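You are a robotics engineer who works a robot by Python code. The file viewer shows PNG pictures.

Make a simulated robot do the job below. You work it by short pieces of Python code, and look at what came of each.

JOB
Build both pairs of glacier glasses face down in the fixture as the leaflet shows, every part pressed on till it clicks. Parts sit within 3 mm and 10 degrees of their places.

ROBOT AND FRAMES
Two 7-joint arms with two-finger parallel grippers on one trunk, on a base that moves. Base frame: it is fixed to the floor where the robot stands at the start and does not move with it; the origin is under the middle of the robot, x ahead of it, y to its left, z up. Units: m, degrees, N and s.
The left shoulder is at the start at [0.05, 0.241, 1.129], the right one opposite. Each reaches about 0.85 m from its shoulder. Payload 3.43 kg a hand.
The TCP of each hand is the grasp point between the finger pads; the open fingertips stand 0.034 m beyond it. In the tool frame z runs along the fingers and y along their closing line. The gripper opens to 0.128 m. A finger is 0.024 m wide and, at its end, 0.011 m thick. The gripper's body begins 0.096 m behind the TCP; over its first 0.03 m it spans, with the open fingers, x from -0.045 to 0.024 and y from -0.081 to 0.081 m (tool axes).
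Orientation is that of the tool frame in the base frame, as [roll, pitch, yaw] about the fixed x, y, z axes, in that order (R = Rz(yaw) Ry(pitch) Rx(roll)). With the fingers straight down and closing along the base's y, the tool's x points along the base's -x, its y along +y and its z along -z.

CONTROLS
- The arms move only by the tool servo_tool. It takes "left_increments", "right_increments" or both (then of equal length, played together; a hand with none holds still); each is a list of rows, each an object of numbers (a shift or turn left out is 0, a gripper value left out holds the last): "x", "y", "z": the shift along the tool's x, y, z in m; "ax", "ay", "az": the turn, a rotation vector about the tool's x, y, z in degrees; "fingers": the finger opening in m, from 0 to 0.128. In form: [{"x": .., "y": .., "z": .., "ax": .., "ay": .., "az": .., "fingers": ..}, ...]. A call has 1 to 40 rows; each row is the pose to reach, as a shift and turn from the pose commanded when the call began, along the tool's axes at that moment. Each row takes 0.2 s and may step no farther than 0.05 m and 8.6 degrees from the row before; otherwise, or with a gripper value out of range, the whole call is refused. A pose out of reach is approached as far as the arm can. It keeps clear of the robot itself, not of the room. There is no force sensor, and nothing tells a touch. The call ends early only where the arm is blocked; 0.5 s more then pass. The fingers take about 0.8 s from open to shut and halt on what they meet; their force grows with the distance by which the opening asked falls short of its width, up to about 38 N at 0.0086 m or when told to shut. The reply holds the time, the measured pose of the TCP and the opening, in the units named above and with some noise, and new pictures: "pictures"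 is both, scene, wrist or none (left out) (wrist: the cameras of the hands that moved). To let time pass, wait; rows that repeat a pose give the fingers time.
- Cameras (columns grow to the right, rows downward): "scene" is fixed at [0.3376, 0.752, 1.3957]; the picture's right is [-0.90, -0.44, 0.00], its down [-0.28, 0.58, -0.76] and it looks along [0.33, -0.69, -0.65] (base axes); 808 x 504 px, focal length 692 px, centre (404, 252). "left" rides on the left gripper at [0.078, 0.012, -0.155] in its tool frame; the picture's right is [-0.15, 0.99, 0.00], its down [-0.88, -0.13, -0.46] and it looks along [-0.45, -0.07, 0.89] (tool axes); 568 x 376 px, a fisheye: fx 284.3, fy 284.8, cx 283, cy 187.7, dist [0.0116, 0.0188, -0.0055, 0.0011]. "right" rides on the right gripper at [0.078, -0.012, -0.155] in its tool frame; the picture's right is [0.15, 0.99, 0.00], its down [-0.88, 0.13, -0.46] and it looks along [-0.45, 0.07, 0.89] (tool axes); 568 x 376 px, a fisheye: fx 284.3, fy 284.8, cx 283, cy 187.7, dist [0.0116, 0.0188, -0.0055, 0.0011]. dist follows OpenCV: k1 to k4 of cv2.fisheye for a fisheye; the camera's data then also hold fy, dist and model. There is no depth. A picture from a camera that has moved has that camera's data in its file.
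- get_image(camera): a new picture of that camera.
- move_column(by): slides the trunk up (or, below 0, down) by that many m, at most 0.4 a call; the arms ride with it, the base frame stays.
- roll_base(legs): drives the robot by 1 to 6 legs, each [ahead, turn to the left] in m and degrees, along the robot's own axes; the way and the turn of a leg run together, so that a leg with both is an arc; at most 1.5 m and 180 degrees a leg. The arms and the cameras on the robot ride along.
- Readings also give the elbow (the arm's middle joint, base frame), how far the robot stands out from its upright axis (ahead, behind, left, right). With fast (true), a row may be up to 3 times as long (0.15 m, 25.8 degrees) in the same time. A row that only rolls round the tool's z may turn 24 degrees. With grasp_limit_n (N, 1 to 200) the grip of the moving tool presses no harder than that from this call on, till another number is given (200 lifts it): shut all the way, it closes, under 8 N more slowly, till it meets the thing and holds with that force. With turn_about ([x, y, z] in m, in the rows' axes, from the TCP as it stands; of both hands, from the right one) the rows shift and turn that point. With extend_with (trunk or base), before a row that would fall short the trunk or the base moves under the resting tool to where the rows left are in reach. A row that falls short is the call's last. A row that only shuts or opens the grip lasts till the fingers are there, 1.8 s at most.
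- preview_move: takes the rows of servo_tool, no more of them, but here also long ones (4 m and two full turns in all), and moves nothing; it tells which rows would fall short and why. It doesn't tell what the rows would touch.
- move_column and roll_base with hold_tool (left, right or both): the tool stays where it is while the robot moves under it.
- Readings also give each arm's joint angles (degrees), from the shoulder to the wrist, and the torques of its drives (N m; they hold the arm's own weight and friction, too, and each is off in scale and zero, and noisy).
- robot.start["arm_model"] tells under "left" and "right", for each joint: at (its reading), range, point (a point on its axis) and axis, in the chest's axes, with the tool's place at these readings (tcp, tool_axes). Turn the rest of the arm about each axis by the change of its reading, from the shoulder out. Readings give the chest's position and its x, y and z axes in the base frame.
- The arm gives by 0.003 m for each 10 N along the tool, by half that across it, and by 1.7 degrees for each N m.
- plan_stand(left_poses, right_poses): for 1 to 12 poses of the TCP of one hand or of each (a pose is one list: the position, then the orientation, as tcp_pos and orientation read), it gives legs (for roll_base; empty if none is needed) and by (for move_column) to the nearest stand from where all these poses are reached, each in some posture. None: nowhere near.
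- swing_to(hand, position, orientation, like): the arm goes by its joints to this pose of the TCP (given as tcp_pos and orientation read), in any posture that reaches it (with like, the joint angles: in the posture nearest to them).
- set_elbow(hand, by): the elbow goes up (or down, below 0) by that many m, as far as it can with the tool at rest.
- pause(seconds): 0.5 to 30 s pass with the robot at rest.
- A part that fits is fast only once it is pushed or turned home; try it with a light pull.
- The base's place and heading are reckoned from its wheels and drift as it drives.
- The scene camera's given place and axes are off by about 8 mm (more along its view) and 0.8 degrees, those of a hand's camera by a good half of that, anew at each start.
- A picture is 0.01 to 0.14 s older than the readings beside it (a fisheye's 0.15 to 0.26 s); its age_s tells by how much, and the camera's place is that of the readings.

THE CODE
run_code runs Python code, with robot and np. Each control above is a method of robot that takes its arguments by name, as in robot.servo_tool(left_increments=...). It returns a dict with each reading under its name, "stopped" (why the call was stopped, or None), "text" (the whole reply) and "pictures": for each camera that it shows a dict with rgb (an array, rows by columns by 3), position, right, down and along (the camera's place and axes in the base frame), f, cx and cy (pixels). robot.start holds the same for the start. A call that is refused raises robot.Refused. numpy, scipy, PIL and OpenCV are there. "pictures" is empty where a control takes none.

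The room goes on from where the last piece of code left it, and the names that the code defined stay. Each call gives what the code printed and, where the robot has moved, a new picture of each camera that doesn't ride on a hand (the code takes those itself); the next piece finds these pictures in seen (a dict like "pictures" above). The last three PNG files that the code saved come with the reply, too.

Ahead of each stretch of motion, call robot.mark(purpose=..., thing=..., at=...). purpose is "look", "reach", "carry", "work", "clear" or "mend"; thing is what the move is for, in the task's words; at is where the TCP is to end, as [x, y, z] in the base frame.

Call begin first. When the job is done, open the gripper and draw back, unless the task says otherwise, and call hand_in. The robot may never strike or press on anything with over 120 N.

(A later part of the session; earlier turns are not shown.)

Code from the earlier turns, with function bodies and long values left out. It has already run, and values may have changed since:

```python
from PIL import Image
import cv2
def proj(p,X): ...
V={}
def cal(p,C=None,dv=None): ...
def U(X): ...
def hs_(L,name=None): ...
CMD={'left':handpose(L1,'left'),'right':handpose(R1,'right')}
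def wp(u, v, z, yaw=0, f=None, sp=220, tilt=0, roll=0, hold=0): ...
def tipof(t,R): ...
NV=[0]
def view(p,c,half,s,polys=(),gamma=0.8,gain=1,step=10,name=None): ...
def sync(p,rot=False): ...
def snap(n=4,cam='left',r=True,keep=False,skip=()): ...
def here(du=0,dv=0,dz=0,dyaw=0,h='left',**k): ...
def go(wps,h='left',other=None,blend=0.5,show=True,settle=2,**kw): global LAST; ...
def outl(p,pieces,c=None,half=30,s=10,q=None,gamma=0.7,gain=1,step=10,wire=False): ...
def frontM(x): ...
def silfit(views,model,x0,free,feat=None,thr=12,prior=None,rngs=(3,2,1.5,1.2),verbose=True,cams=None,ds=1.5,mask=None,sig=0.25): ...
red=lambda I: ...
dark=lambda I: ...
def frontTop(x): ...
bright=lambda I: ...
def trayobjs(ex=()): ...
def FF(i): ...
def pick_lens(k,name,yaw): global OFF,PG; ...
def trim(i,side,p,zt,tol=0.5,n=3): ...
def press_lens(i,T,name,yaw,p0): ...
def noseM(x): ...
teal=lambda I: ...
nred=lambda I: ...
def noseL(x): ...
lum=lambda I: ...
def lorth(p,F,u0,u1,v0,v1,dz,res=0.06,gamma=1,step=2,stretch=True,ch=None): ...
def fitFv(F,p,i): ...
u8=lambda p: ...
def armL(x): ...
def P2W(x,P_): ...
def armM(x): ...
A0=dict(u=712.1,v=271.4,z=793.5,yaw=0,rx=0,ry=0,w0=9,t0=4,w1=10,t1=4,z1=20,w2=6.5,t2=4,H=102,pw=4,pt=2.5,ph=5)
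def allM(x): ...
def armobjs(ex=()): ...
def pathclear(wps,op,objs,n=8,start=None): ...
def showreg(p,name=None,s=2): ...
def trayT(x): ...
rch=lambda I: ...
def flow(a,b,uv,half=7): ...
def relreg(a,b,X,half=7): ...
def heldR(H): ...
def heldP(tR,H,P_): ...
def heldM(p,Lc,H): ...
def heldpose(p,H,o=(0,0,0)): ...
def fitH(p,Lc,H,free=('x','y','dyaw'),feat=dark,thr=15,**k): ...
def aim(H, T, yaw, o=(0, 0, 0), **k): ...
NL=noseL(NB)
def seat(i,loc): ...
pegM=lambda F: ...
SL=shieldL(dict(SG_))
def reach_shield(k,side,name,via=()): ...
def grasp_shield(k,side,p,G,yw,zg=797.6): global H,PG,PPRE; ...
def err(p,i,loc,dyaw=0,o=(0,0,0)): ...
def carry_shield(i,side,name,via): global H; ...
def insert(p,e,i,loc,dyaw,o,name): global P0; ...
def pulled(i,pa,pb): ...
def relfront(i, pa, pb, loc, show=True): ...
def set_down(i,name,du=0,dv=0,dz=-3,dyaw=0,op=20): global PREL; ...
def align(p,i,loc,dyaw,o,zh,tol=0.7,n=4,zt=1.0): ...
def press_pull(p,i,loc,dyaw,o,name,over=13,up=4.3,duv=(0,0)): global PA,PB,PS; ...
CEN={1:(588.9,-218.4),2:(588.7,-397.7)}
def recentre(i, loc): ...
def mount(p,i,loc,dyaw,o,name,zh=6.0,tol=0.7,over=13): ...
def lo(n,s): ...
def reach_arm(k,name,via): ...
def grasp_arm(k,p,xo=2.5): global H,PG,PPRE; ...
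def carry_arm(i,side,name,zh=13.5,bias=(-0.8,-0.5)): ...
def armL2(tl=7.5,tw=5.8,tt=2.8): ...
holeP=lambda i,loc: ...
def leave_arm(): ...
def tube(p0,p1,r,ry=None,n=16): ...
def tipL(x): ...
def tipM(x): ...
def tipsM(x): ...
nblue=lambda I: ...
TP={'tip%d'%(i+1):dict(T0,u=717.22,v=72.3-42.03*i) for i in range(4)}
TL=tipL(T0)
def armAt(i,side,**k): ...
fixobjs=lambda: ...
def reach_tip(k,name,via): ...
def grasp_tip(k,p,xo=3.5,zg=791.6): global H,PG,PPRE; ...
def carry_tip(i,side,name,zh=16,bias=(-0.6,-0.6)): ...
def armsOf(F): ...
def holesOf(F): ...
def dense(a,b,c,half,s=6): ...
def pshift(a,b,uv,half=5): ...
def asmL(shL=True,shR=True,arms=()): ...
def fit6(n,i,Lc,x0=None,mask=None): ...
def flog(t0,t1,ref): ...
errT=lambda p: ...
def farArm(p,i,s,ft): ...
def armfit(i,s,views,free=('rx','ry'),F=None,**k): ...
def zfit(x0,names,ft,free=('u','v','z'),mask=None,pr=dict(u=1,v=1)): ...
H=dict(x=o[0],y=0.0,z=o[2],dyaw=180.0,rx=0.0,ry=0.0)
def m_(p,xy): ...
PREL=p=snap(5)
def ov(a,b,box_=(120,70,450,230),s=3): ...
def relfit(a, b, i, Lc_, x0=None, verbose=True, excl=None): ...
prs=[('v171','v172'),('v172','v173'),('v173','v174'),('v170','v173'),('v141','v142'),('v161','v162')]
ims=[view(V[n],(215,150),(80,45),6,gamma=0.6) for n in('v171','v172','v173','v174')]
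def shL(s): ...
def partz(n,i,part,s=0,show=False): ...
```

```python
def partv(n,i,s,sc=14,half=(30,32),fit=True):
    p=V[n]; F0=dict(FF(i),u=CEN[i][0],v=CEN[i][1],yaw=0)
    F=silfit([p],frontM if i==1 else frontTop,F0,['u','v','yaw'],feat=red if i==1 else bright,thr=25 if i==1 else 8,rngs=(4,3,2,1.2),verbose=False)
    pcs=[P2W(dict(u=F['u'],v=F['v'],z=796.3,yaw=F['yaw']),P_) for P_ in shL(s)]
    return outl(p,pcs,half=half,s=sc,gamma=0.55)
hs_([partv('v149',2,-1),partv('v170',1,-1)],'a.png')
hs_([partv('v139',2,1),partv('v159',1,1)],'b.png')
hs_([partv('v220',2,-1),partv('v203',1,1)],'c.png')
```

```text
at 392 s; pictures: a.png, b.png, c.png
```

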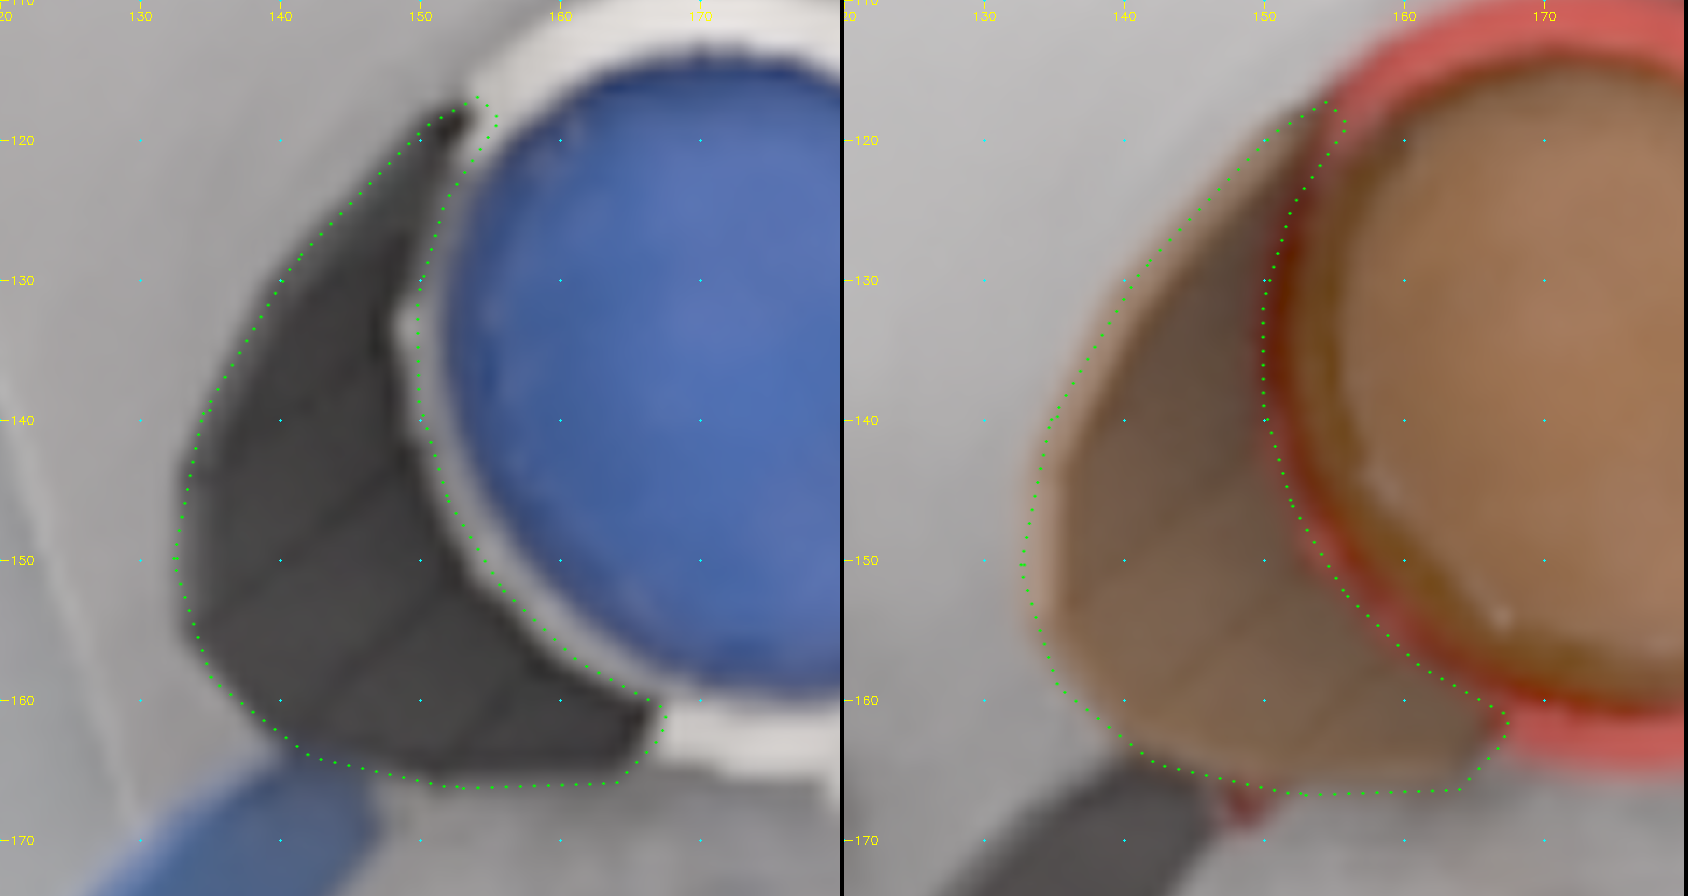

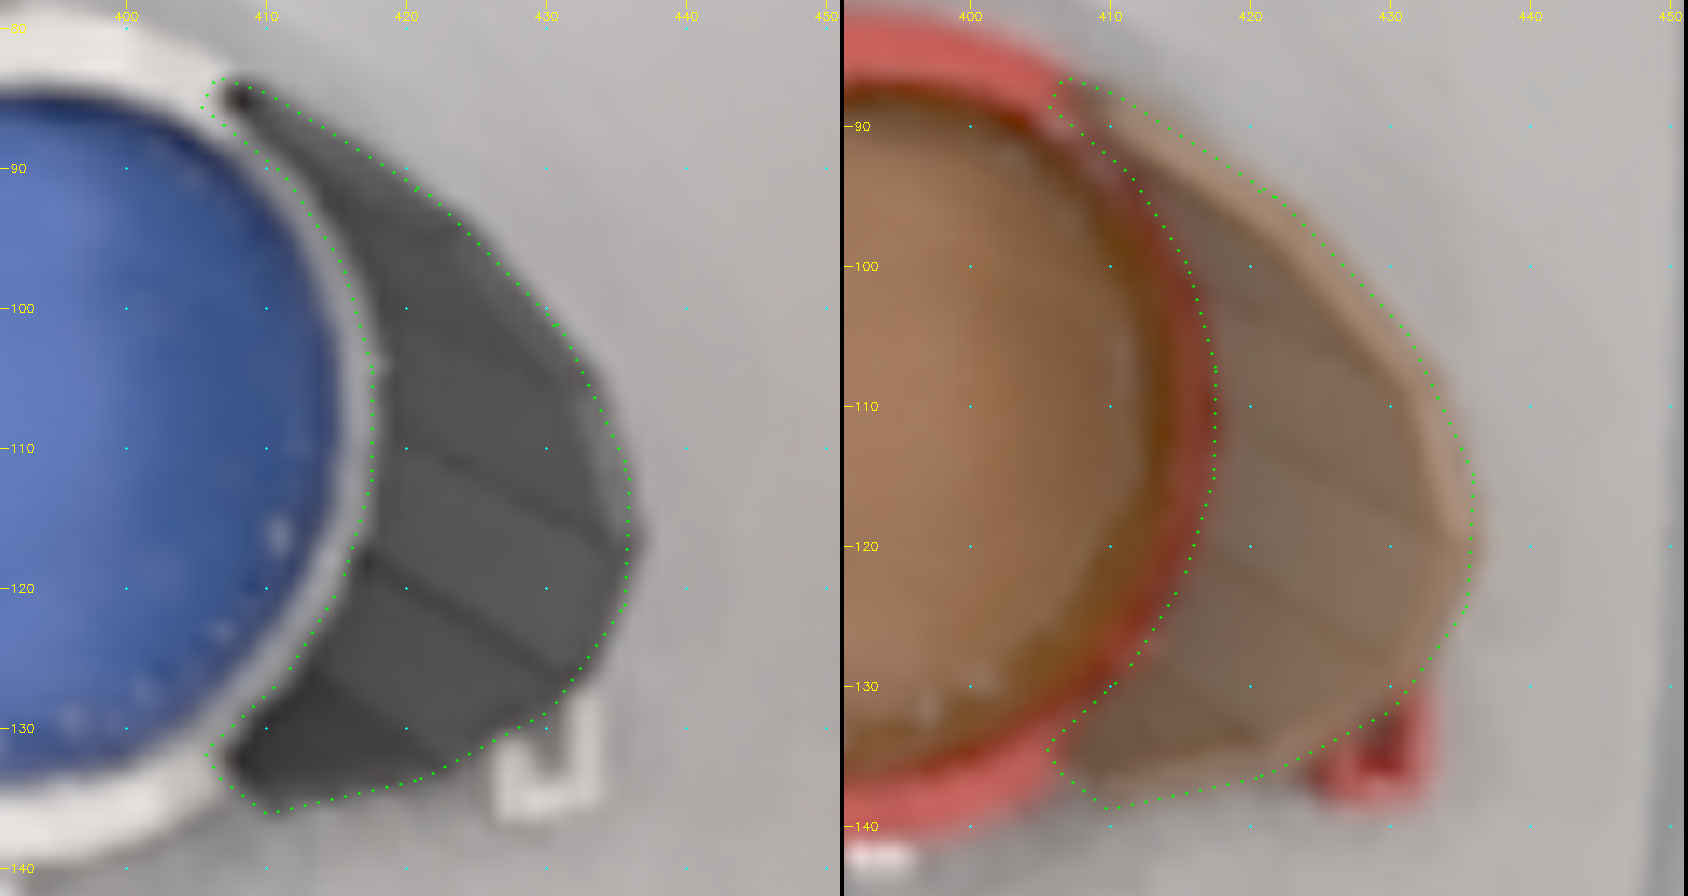

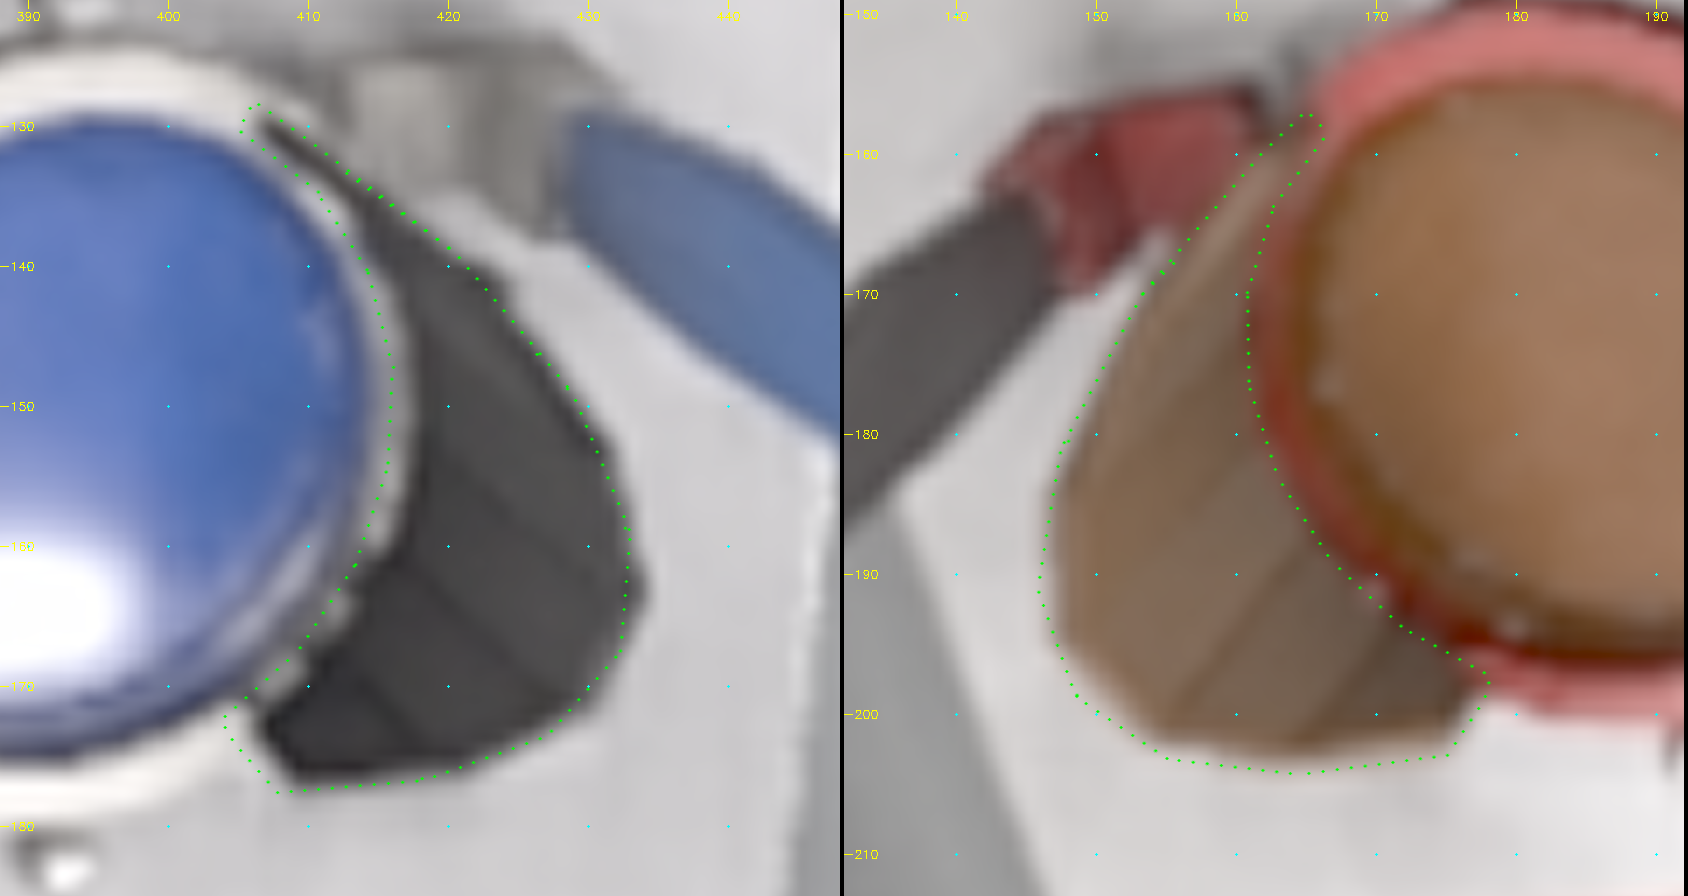

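```python
def gap(n,i,s,angs=np.arange(-44,45,2.0),ret=False):
    p=V[n]; q=cal(p); F0=dict(FF(i),u=CEN[i][0],v=CEN[i][1],yaw=0)
    F=silfit([p],frontM if i==1 else frontTop,F0,['u','v','yaw'],feat=red if i==1 else bright,thr=25 if i==1 else 8,rngs=(4,3,2,1.2),verbose=False)
    X=dict(u=F['u'],v=F['v'],z=796.3,yaw=F['yaw']); a=np.radians(angs); rs=np.arange(19.5,30,0.1)
    L=np.stack([np.outer(np.sin(a),rs),s*(33+np.outer(np.cos(a),rs)),np.full((len(a),len(rs)),6.3)],-1)
    uv=proj(q,P2W(X,L.reshape(-1,3))).reshape(len(a),len(rs),2).astype(np.float32)
    I=cv2.remap(p['rgb'].astype(np.float32),uv[...,0],uv[...,1],cv2.INTER_CUBIC); pr=I.mean(0)
    g=np.gradient(pr[:,0] if i==2 else red(pr),rs); 
    def pk(g,lo,hi):
        m=(rs>lo)&(rs<hi); w=np.clip(g*m-0.5*(g*m).max(),0,None); return (w*rs).sum()/w.sum()
    r1=pk(g,21,24.5); r2=pk(-g,24.2,28.5)
    a0=P2W(X,[0,s*58,6.3]); d=U(q['position'])-U(a0); k=abs(d[1])/d[2]
    if ret: return rs,pr
    return '%s: in %.2f out %.2f w %.2f k %.2f'%(n,r1,r2,r2-r1,k)
for lab_,i,s,ns in [('white R',2,-1,[106,107,108,111,115,119,122,147,148,149,152,156,159,162,205,208,214,216,220,187,203]),('white L',2,1,[135,136,138,139,142]),('red R',1,-1,[126,128,131,166,167,168,170,174]),('red L',1,1,[156,157,159,162,187,190,193,203,205,220])]:
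    print(lab_); 
    for n in ns: print('   ',gap('v%d'%n,i,s))
```

```text
white R
    v106: in 21.47 out 24.49 w 3.02 k 0.62
    v107: in 21.49 out 24.52 w 3.04 k 0.62
    v108: in 21.38 out 24.52 w 3.14 k 0.65
    v111: in 21.54 out 24.56 w 3.03 k 0.65
    v115: in 21.36 out 24.83 w 3.47 k 0.94
    v119: in 21.19 out 24.74 w 3.55 k 0.98
    v122: in 21.26 out 24.84 w 3.58 k 0.99
    v147: in 21.71 out 24.72 w 3.01 k 0.55
    v148: in 21.98 out 24.89 w 2.91 k 0.56
    v149: in 21.79 out 24.84 w 3.05 k 0.58
    v152: in 21.65 out 24.69 w 3.04 k 0.59
    v156: in 21.46 out 24.73 w 3.28 k 0.73
    v159: in 21.49 out 24.77 w 3.28 k 0.76
    v162: in 21.39 out 24.68 w 3.29 k 0.77
    v205: in 22.46 out 24.73 w 2.27 k 0.48
    v208: in 22.03 out 24.56 w 2.52 k 0.45
    v214: in 22.17 out 24.56 w 2.39 k 0.46
    v216: in 22.09 out 24.58 w 2.49 k 0.48
    v220: in 22.80 out 25.08 w 2.28 k 0.48
    v187: in 21.67 out 24.63 w 2.95 k 0.67
    v203: in 21.57 out 24.57 w 3.00 k 0.67
white L
    v135: in 21.60 out 24.43 w 2.83 k 0.45
    v136: in 21.62 out 24.45 w 2.83 k 0.45
    v138: in 21.65 out 24.51 w 2.86 k 0.46
    v139: in 21.86 out 24.52 w 2.66 k 0.47
    v142: in 21.57 out 24.42 w 2.85 k 0.47
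red R
    v126: in 21.30 out 24.86 w 3.57 k 0.62
    v128: in 21.34 out 24.53 w 3.20 k 0.64
    v131: in 21.36 out 24.61 w 3.25 k 0.64
    v166: in 21.39 out 24.81 w 3.42 k 0.56
    v167: in 21.39 out 24.63 w 3.24 k 0.56
    v168: in 21.33 out 24.67 w 3.34 k 0.56
    v170: in 21.48 out 24.81 w 3.33 k 0.57
    v174: in 21.32 out 24.82 w 3.50 k 0.58
red L
    v156: in 21.37 out 24.52 w 3.15 k 0.45
    v157: in 21.31 out 24.50 w 3.19 k 0.46
    v159: in 21.48 out 24.50 w 3.03 k 0.47
    v162: in 21.33 out 24.45 w 3.12 k 0.47
    v187: in 21.10 out 24.48 w 3.38 k 0.57
    v190: in 21.36 out 24.51 w 3.15 k 0.55
    v193: in 21.14 out 24.55 w 3.41 k 0.56
    v203: in 21.10 out 24.49 w 3.40 k 0.57
    v205: in 21.07 out 24.55 w 3.47 k 0.78
    v220: in 21.06 out 24.50 w 3.44 k 0.78
at 392 s; pictures: none, as the robot has not moved
```

```python
def nosev(n,i,sc=12,half=(20,22)):
    p=V[n]; F0=dict(FF(i),u=CEN[i][0],v=CEN[i][1],yaw=0)
    F=silfit([p],frontM if i==1 else frontTop,F0,['u','v','yaw'],feat=red if i==1 else bright,thr=25 if i==1 else 8,rngs=(4,3,2,1.2),verbose=False)
    pcs=[P2W(dict(u=F['u'],v=F['v'],z=796.3,yaw=F['yaw']),P_+[8.8,0,6.3]) for P_ in NL]
    return outl(p,pcs,half=half,s=sc,gamma=0.55)
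im=np.vstack([np.hstack([nosev(n,2) for n in('v139','v149','v159','v203')]),np.hstack([nosev(n,1) for n in('v159','v170','v149','v220')])]); Image.fromarray(im).save('a.png')
for a,b,i,Lc_ in [('v77','v80',1,asmL(False,False)),('v88','v90',2,asmL(False,False)),('v99','v101',2,asmL(False,False)),('v108','v110',2,asmL(False,True)),('v119','v121',1,asmL(False,False)),('v128','v130',1,asmL(False,True))]:
    try: relfit(a,b,i,Lc_)
    except Exception as e: print(a,e)
```

```text
v77 v80 hand [0.05 0.05 3.36] rot [-0.03 -0.07  0.09] | front duv [0.04 0.13] yaw -0.08 rx 0.35 ry 0.03 lift L,mid,R [np.float64(4.02), np.float64(3.64), np.float64(3.26)] n 298 at 588.5 -219.1 0.2
v88 v90 hand [0.9  0.6  3.62] rot [-0.03 -0.01  0.12] | front duv [0.85 0.6 ] yaw -0.10 rx -0.20 ry -0.59 lift L,mid,R [np.float64(4.36), np.float64(4.57), np.float64(4.78)] n 315 at 589.3 -398.1 0.3
v99 v101 hand [-0.25  2.    1.71] rot [-0.07 -0.02  0.11] | front duv [-0.09  1.99] yaw -0.08 rx -0.22 ry 0.07 lift L,mid,R [np.float64(0.99), np.float64(1.23), np.float64(1.46)] n 327 at 589.2 -399.2 0.1
v108 v110 hand [1.13 0.45 3.78] rot [-0.02 -0.16 -0.16] | front duv [0.85 0.55] yaw -0.01 rx 0.65 ry 0.14 lift L,mid,R [np.float64(4.41), np.float64(3.7), np.float64(3.0)] n 284 at 589.6 -399.1 -0.6
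v119 v121 hand [0.3  0.62 3.17] rot [ 0.   -0.06 -0.01] | front duv [0.51 0.43] yaw 0.12 rx -0.25 ry -0.49 lift L,mid,R [np.float64(3.44), np.float64(3.71), np.float64(3.98)] n 381 at 589.5 -219.8 0.4
v128 v130 hand [0.05 1.23 2.64] rot [-0.03 -0.18 -0.35] | front duv [0.25 1.15] yaw -0.08 rx 0.63 ry -0.55 lift L,mid,R [np.float64(3.7), np.float64(3.02), np.float64(2.35)] n 314 at 588.8 -220.0 -0.2
at 392 s; pictures: a.png
```

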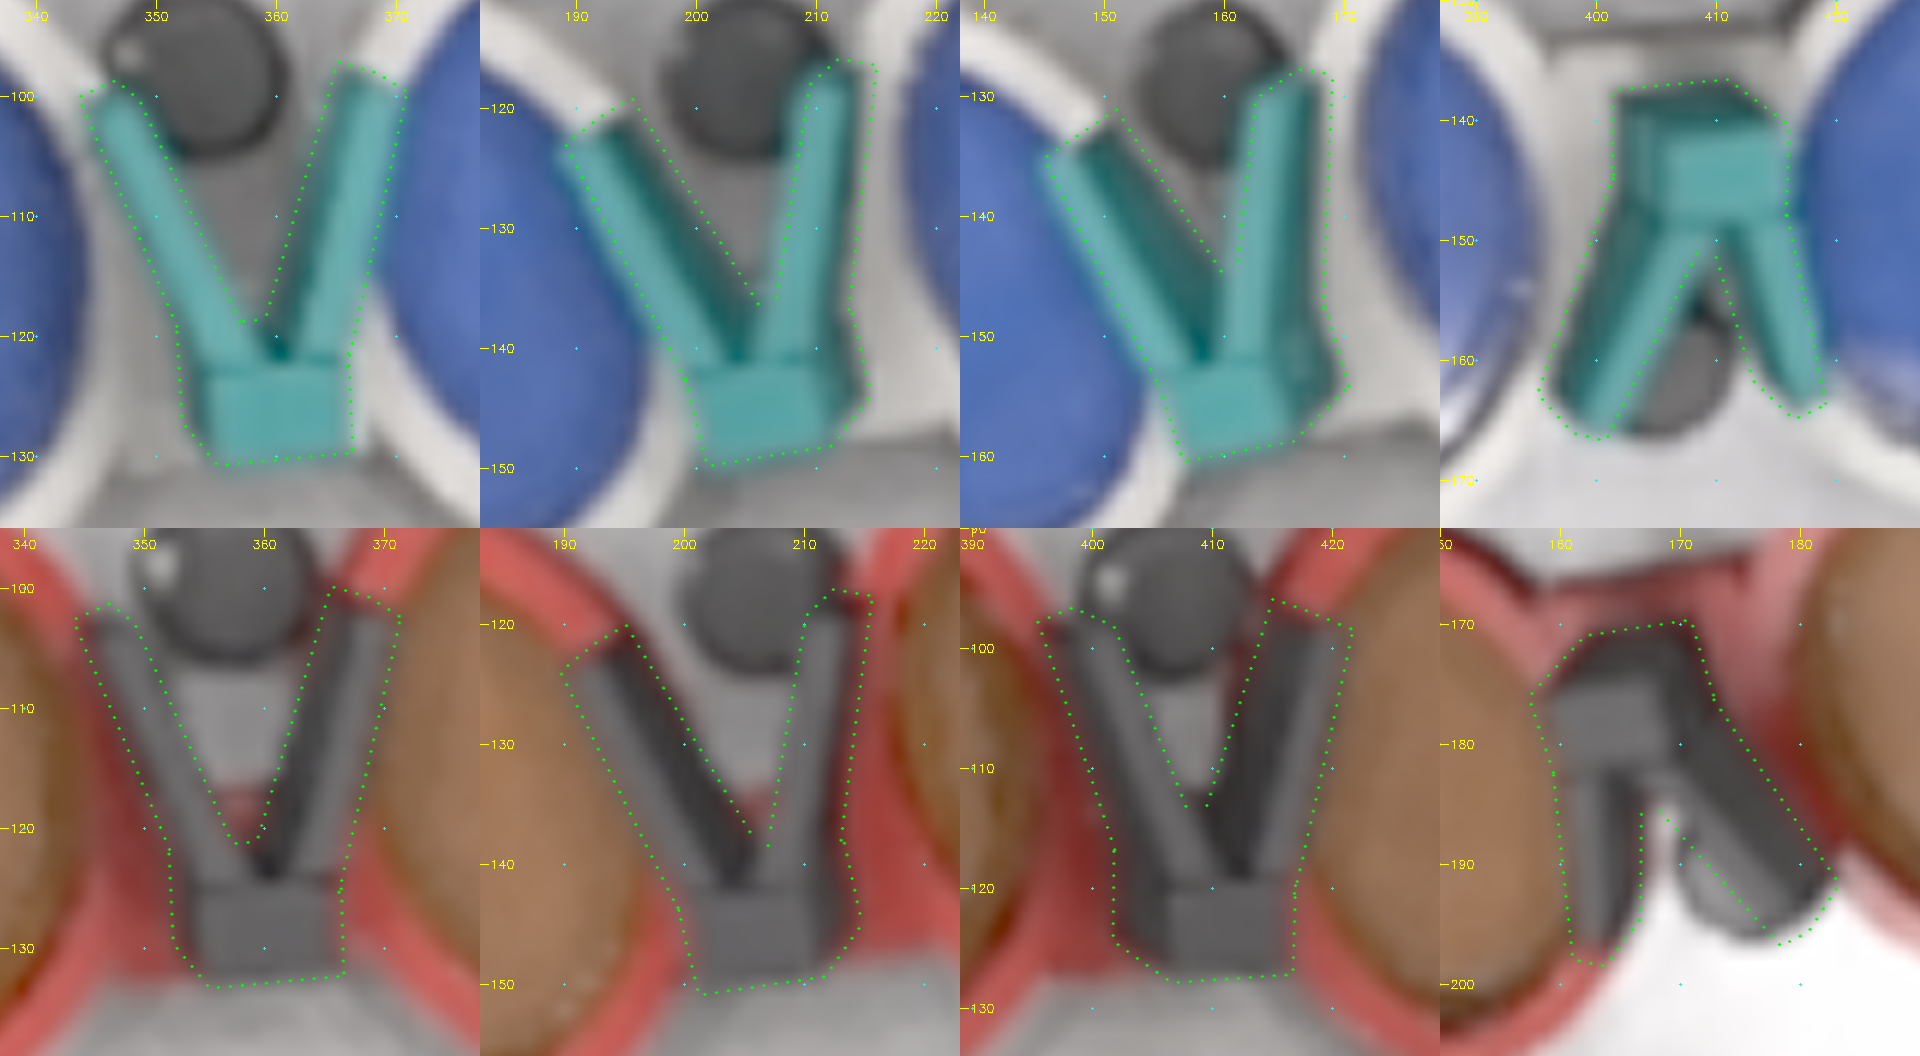

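```python
sync(PREL); c=tipof(*CMD['left']); print(c.round(1))
via=[wp(c[0]+34,c[1],c[2]+3,-180,sp=90),wp(668,-285,862,-180,sp=200),wp(706,-70,858,-180)]
objs=dict(fixobjs(),**trayobjs(('tip3',)))
print(pathclear([wp(*c[:4])]+via+[wp(714,-11.8,846,-180),wp(714,-11.8,803,-180)],18,objs,n=20))
p=reach_tip('tip3','orange tip (for the white front, right)',via)
Image.fromarray(outl(p,tipM(TP['tip3']),c=(285,185),half=(60,60),s=7,gamma=0.6)).save('a.png')
```

```text
[ 607.3 -331.3  850.4 -180.    -0.    -0. ]
{'A2+1': 6.6}
t 396.1 rows 18 cmd [ 714.2  -11.8  803.  -180. ] read [ 711.6  -11.9  806.7 -179.8] w 0.0179 q [74, 77, -80, 95, 86, -84, -137] chest 1.1292
v221 lm 9 edge 343 med 0.20 tip [ 713.46  -13.08  804.17 -179.91   -0.06   -0.18] minus cmd [-0.76 -1.32  1.17  0.09]
u=717.32(0.14) v=-11.79(0.06) yaw=-0.08(0.32) n [144] med 0.27
[ 3.75 -1.38 18.67]
at 396 s; pictures: scene, a.png
```

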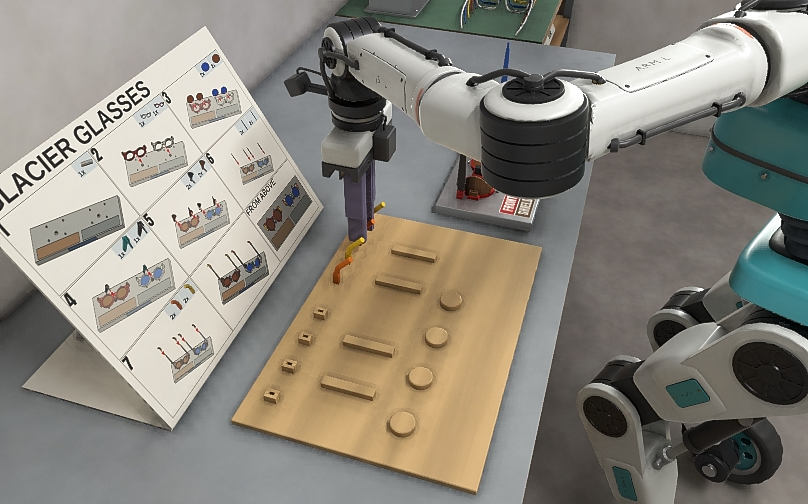

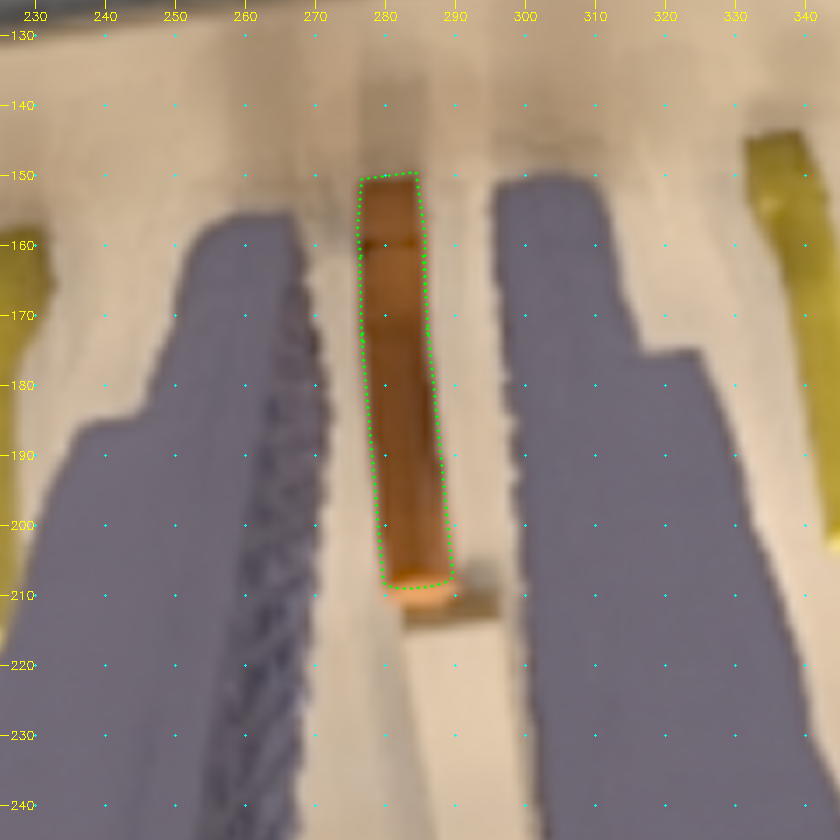

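```python
grasp_tip('tip3',p)
print(H)
for nm_,uv in dict(base=(281,151),end=(284,207)).items(): print(nm_,pshift('v177','v%d'%NV[0],uv))
```

```text
v222 lm 9 edge 354 med 0.22 tip [ 713.3   -12.21  791.   -179.91   -0.06   -0.19] minus cmd [-0.34  0.08 -0.6   0.09]
[ 3.92 -0.46  5.5 ]
t 398.4 w 0.0063 
v223 lm 9 edge 321 med 0.20 tip [ 713.33  -12.12  790.94 -179.9    -0.05   -0.18] minus cmd [-0.31  0.17 -0.66  0.1 ]
in hand [ 3.89 -0.37  5.44]
[717.22 -12.13 785.5    0.1   -0.18  -0.05]
{'x': np.float64(3.886147524254872), 'y': 0.0, 'z': np.float64(5.443825797108694), 'dyaw': 180.0, 'rx': 0.0, 'ry': 0.0}
base ([-0.16, -0.51], 0.14)
end ([-0.11, 0.09], 0.13)
at 398 s; pictures: scene, a.png
```

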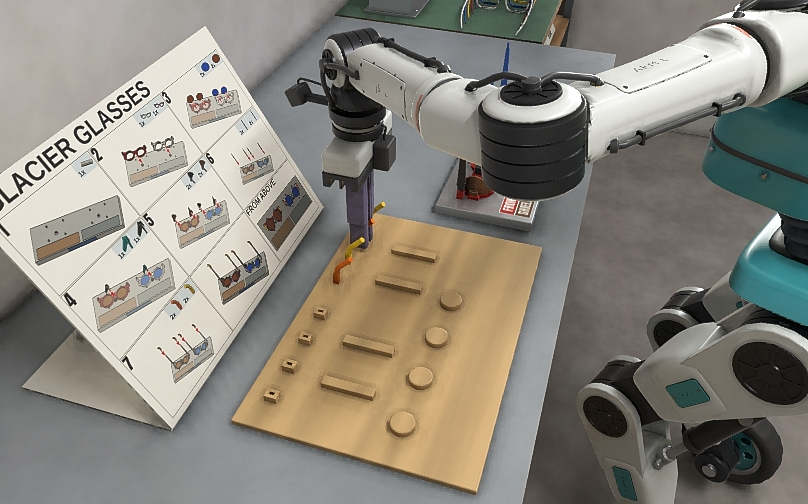

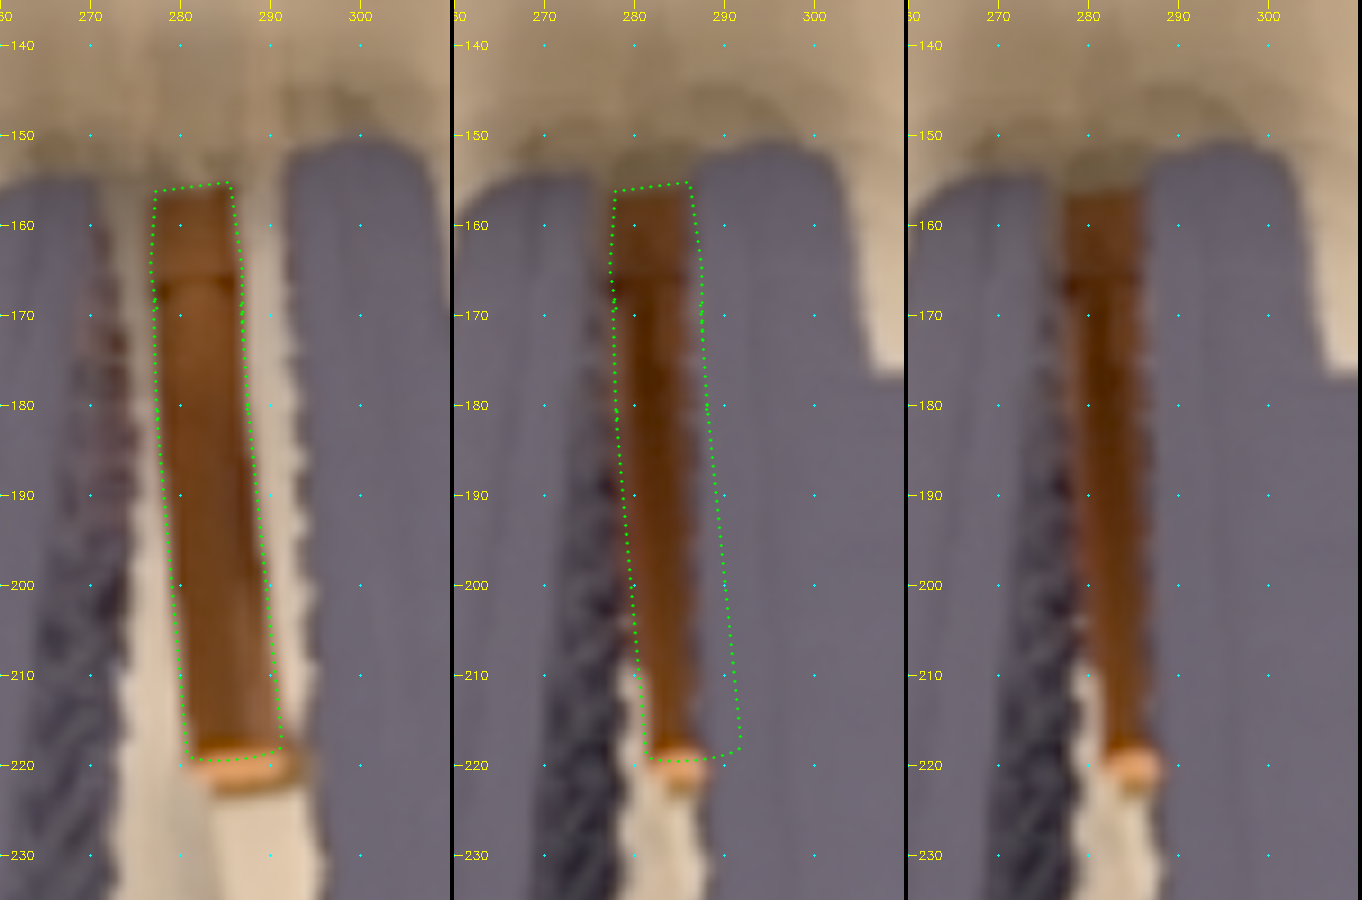

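```python
p,loc=carry_tip(2,-1,'orange tip (white front, right)',zh=15,bias=(-0.5,-0.3))
nH='v%d'%NV[0]
x=armfit(2,-1,[p],free=('u','v','rx'),z=810.7); 
x2=armfit(2,-1,[p],free=('u','v'),z=810.7)
hs_([outl(p,armM(x),c=(283,150),half=(25,35),s=12,gamma=0.6),outl(p,heldM(p,TL,H),c=(283,150),half=(25,35),s=12,gamma=0.6),view(p,(283,150),(25,35),12,gamma=0.6)],'a.png')
print(heldpose(p,H).round(2),U(P2W(x,[0,0,104.9])).round(2))
Image.fromarray(cv2.resize(u8(p),None,fx=3,fy=3,interpolation=cv2.INTER_CUBIC)).save('b.png')
```

```text
t 403.1 rows 23 cmd [ 604.6 -463.   925.7 -179.7] read [ 602.7 -462.1  927.2 -179.8] w 0.0063 q [93, 7, -81, 67, 89, -100, -94] chest 1.127
v224 lm 37 edge 68 med 0.14 tip [ 604.73 -462.88  925.67 -179.8    -0.1    -0.22] minus cmd [ 0.12  0.15 -0.05 -0.06]
u=589.30(0.10) v=-397.51(0.18) yaw=0.29(0.17) n [93] med 0.29
[-0.    0.52 14.96 -0.09 -0.22 -0.1 ]
u=608.89(0.26) v=-462.85(0.15) rx=0.41(0.14) n [51] med 0.15
u=608.87(0.26) v=-463.18(0.09) n [51] med 0.18
[ 608.62 -462.89  920.23    0.2    -0.22   -0.1 ] [ 608.89 -463.61  915.6 ]
at 403 s; pictures: scene, a.png, b.png
```

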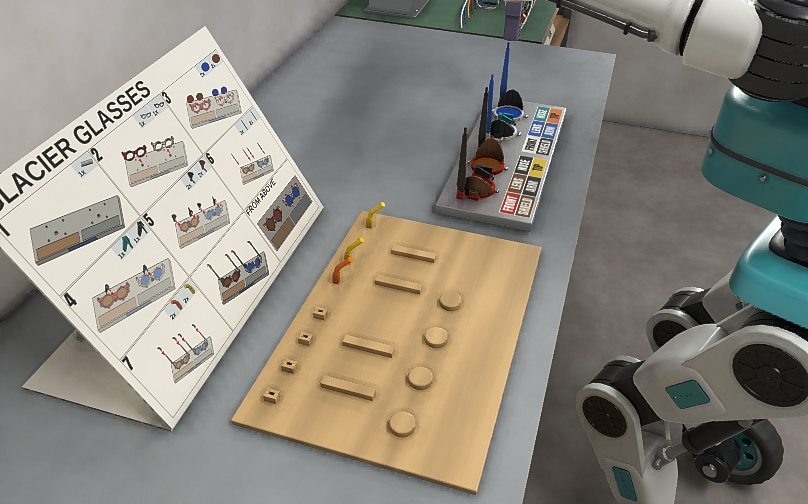

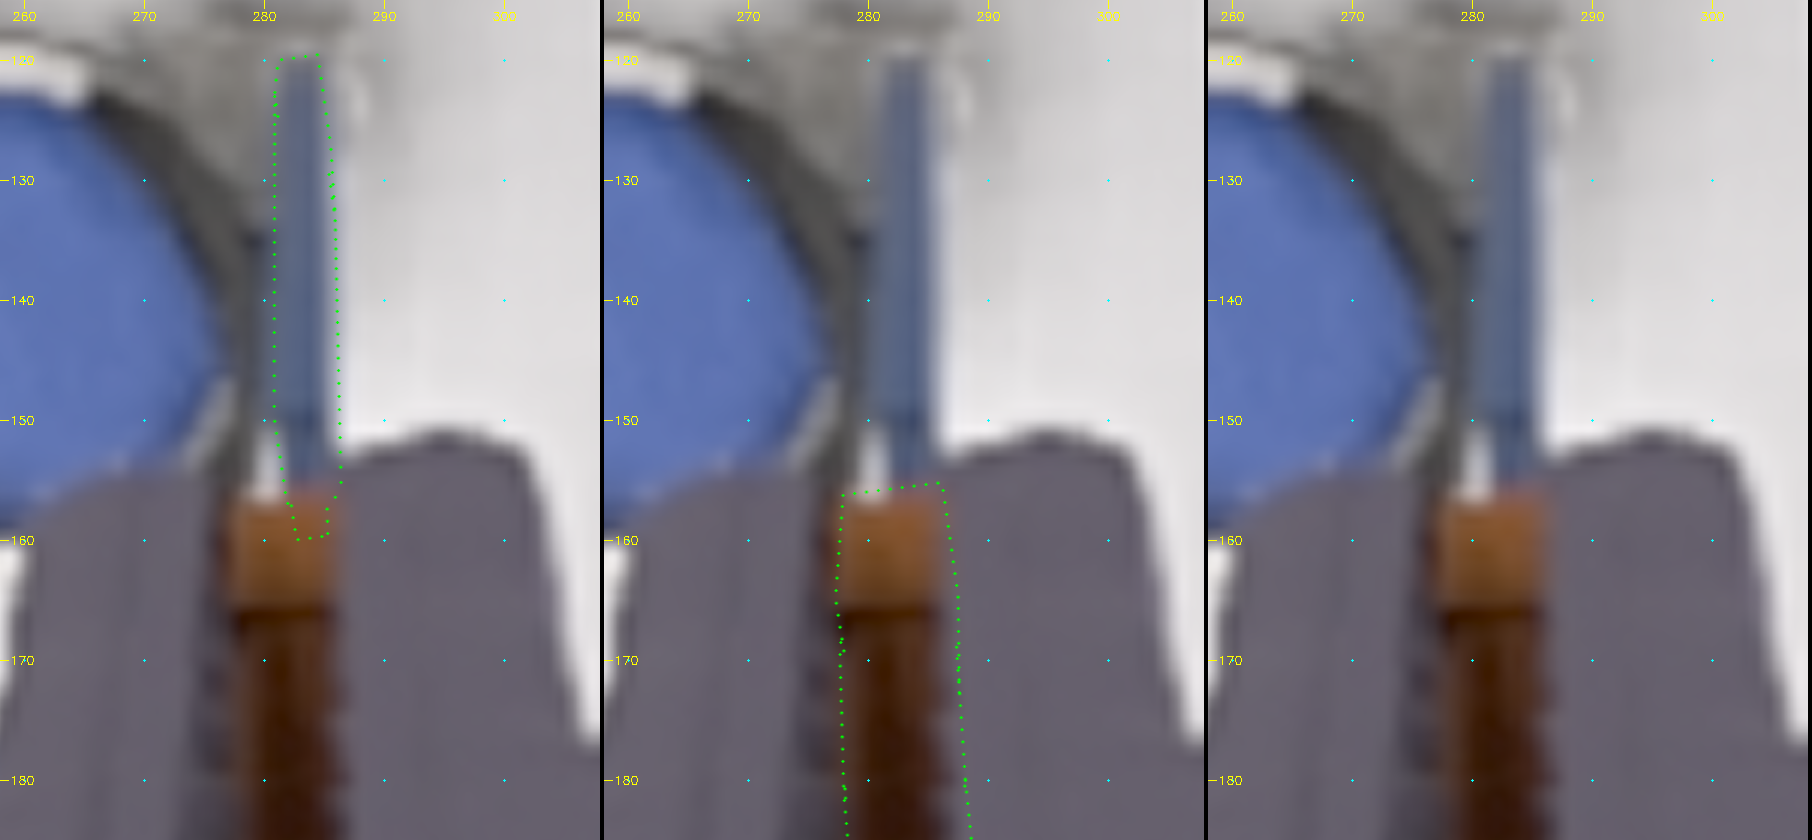

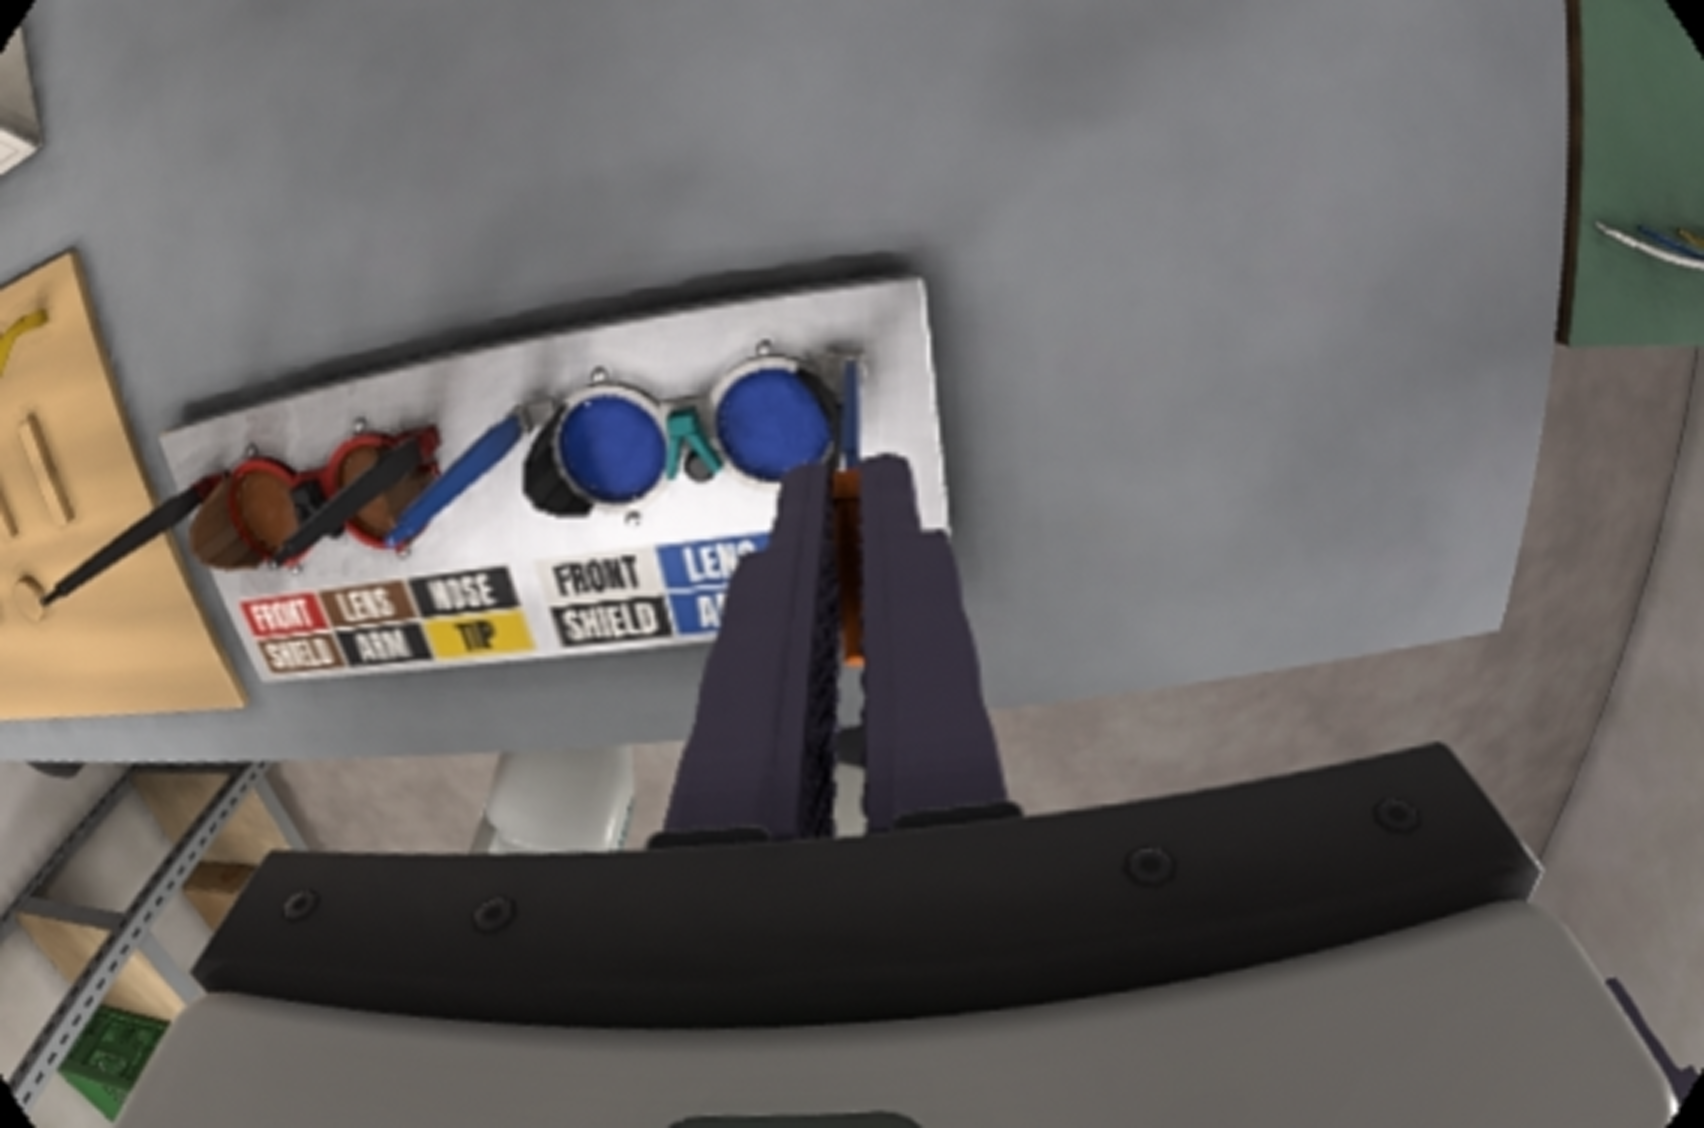

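```python
H['y']=-0.25
def terr(p,i,s,z=None,verbose=True):
    x0=armAt(i,s,rx=0,ry=0); x0['z']=z or (810.7 if i==2 else 810.3)
    x=silfit([p],armM,x0,['u','v','rx'],feat=dark if i==1 else lum,thr=12,rngs=(3,2,1.2),ds=0.7,prior=dict(u=1.5,v=1.5,rx=0.6),verbose=verbose)
    return heldpose(p,H)[:3]-U(P2W(x,[0,0,100]))+[0,0,5.13],x
def tshow(p,x,name='a.png'):
    hs_([outl(p,armM(x),c=(283,148),half=(22,32),s=12,gamma=0.6),view(p,(283,148),(22,32),12,gamma=0.6)],name)
print(terr(p,2,-1)[0].round(2))
go([here(du=0.15,dv=-0.4,dz=-4.5,sp=12)],blend=0.15,settle=2)
p=snap(5); e,x=terr(p,2,-1); print(e.round(2)); tshow(p,x)
```

```text
u=608.95(0.27) v=-462.83(0.12) rx=0.42(0.13) n [69] med 0.13
[-0.33  0.93 14.66]
t 404.2 rows 5 cmd [ 604.8 -463.4  921.2 -179.7] read [ 604.2 -463.8  922.9 -179.8] w 0.0063 q [93, 7, -81, 67, 89, -99, -94] chest 1.127
v225 lm 37 edge 62 med 0.11 tip [ 606.24 -463.74  920.93 -179.81   -0.     -0.21] minus cmd [ 1.49 -0.31 -0.29 -0.07]
u=608.47(1.19) v=-462.73(0.16) rx=0.31(0.27) n [49] med 0.17
[ 1.66 -0.23  9.92]
at 404 s; pictures: scene, a.png
```

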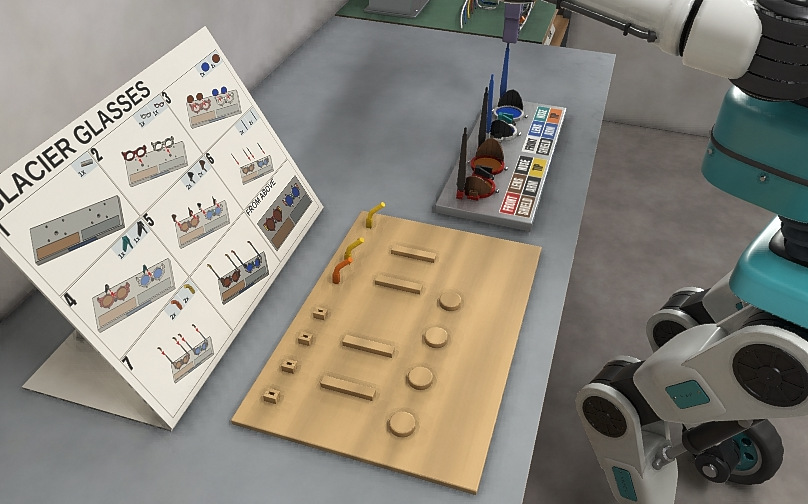

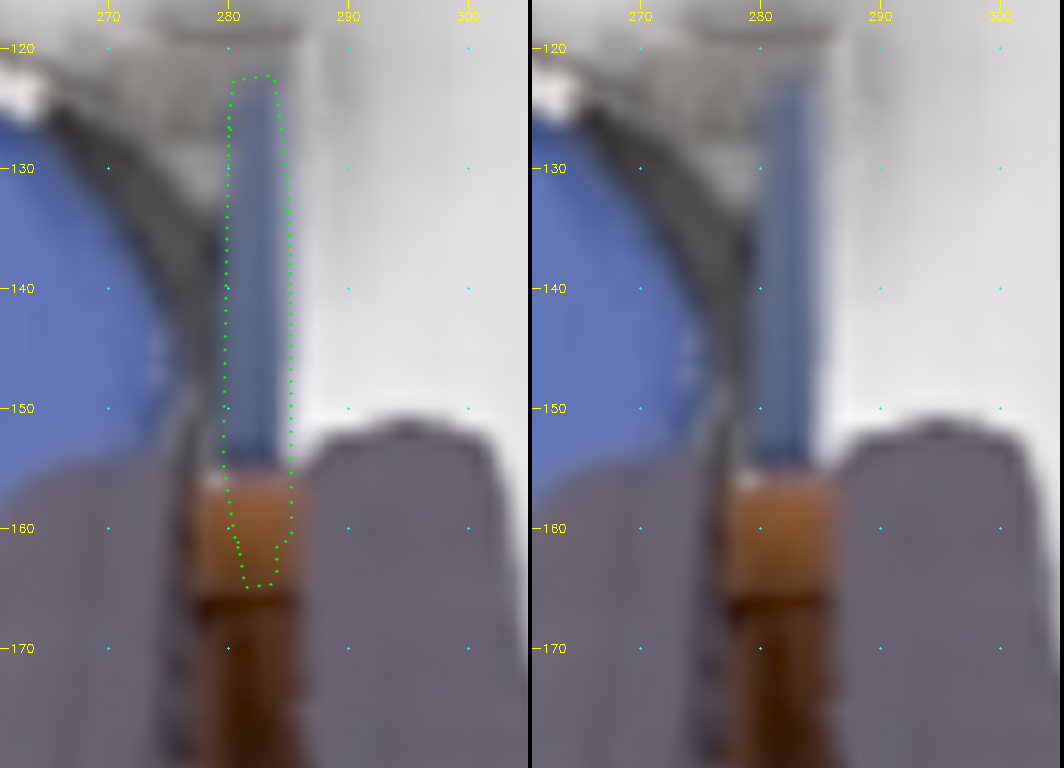

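```python
PT_=np.array([608.85,-463.35,905.55])
go([here(du=-0.75,dv=0.05,dz=0.3,sp=6)],blend=0.1,settle=2)
p=snap(5); e,x=terr(p,2,-1); print(e.round(2),(heldpose(p,H)[:3]-PT_).round(2)); tshow(p,x)
```

```text
t 405.1 rows 4 cmd [ 604.  -463.4  921.5 -179.7] read [ 602.6 -462.3  922.1 -179.8] w 0.0063 q [93, 7, -81, 67, 89, -99, -94] chest 1.127
v226 lm 37 edge 60 med 0.11 tip [ 604.97 -463.35  920.92 -179.86   -0.07   -0.22] minus cmd [ 0.96  0.04 -0.6  -0.12]
u=609.86(0.37) v=-463.31(0.16) rx=-0.20(0.17) n [61] med 0.35
[-0.99 -0.14  9.91] [0.01 0.24 9.93]
at 405 s; pictures: scene, a.png
```

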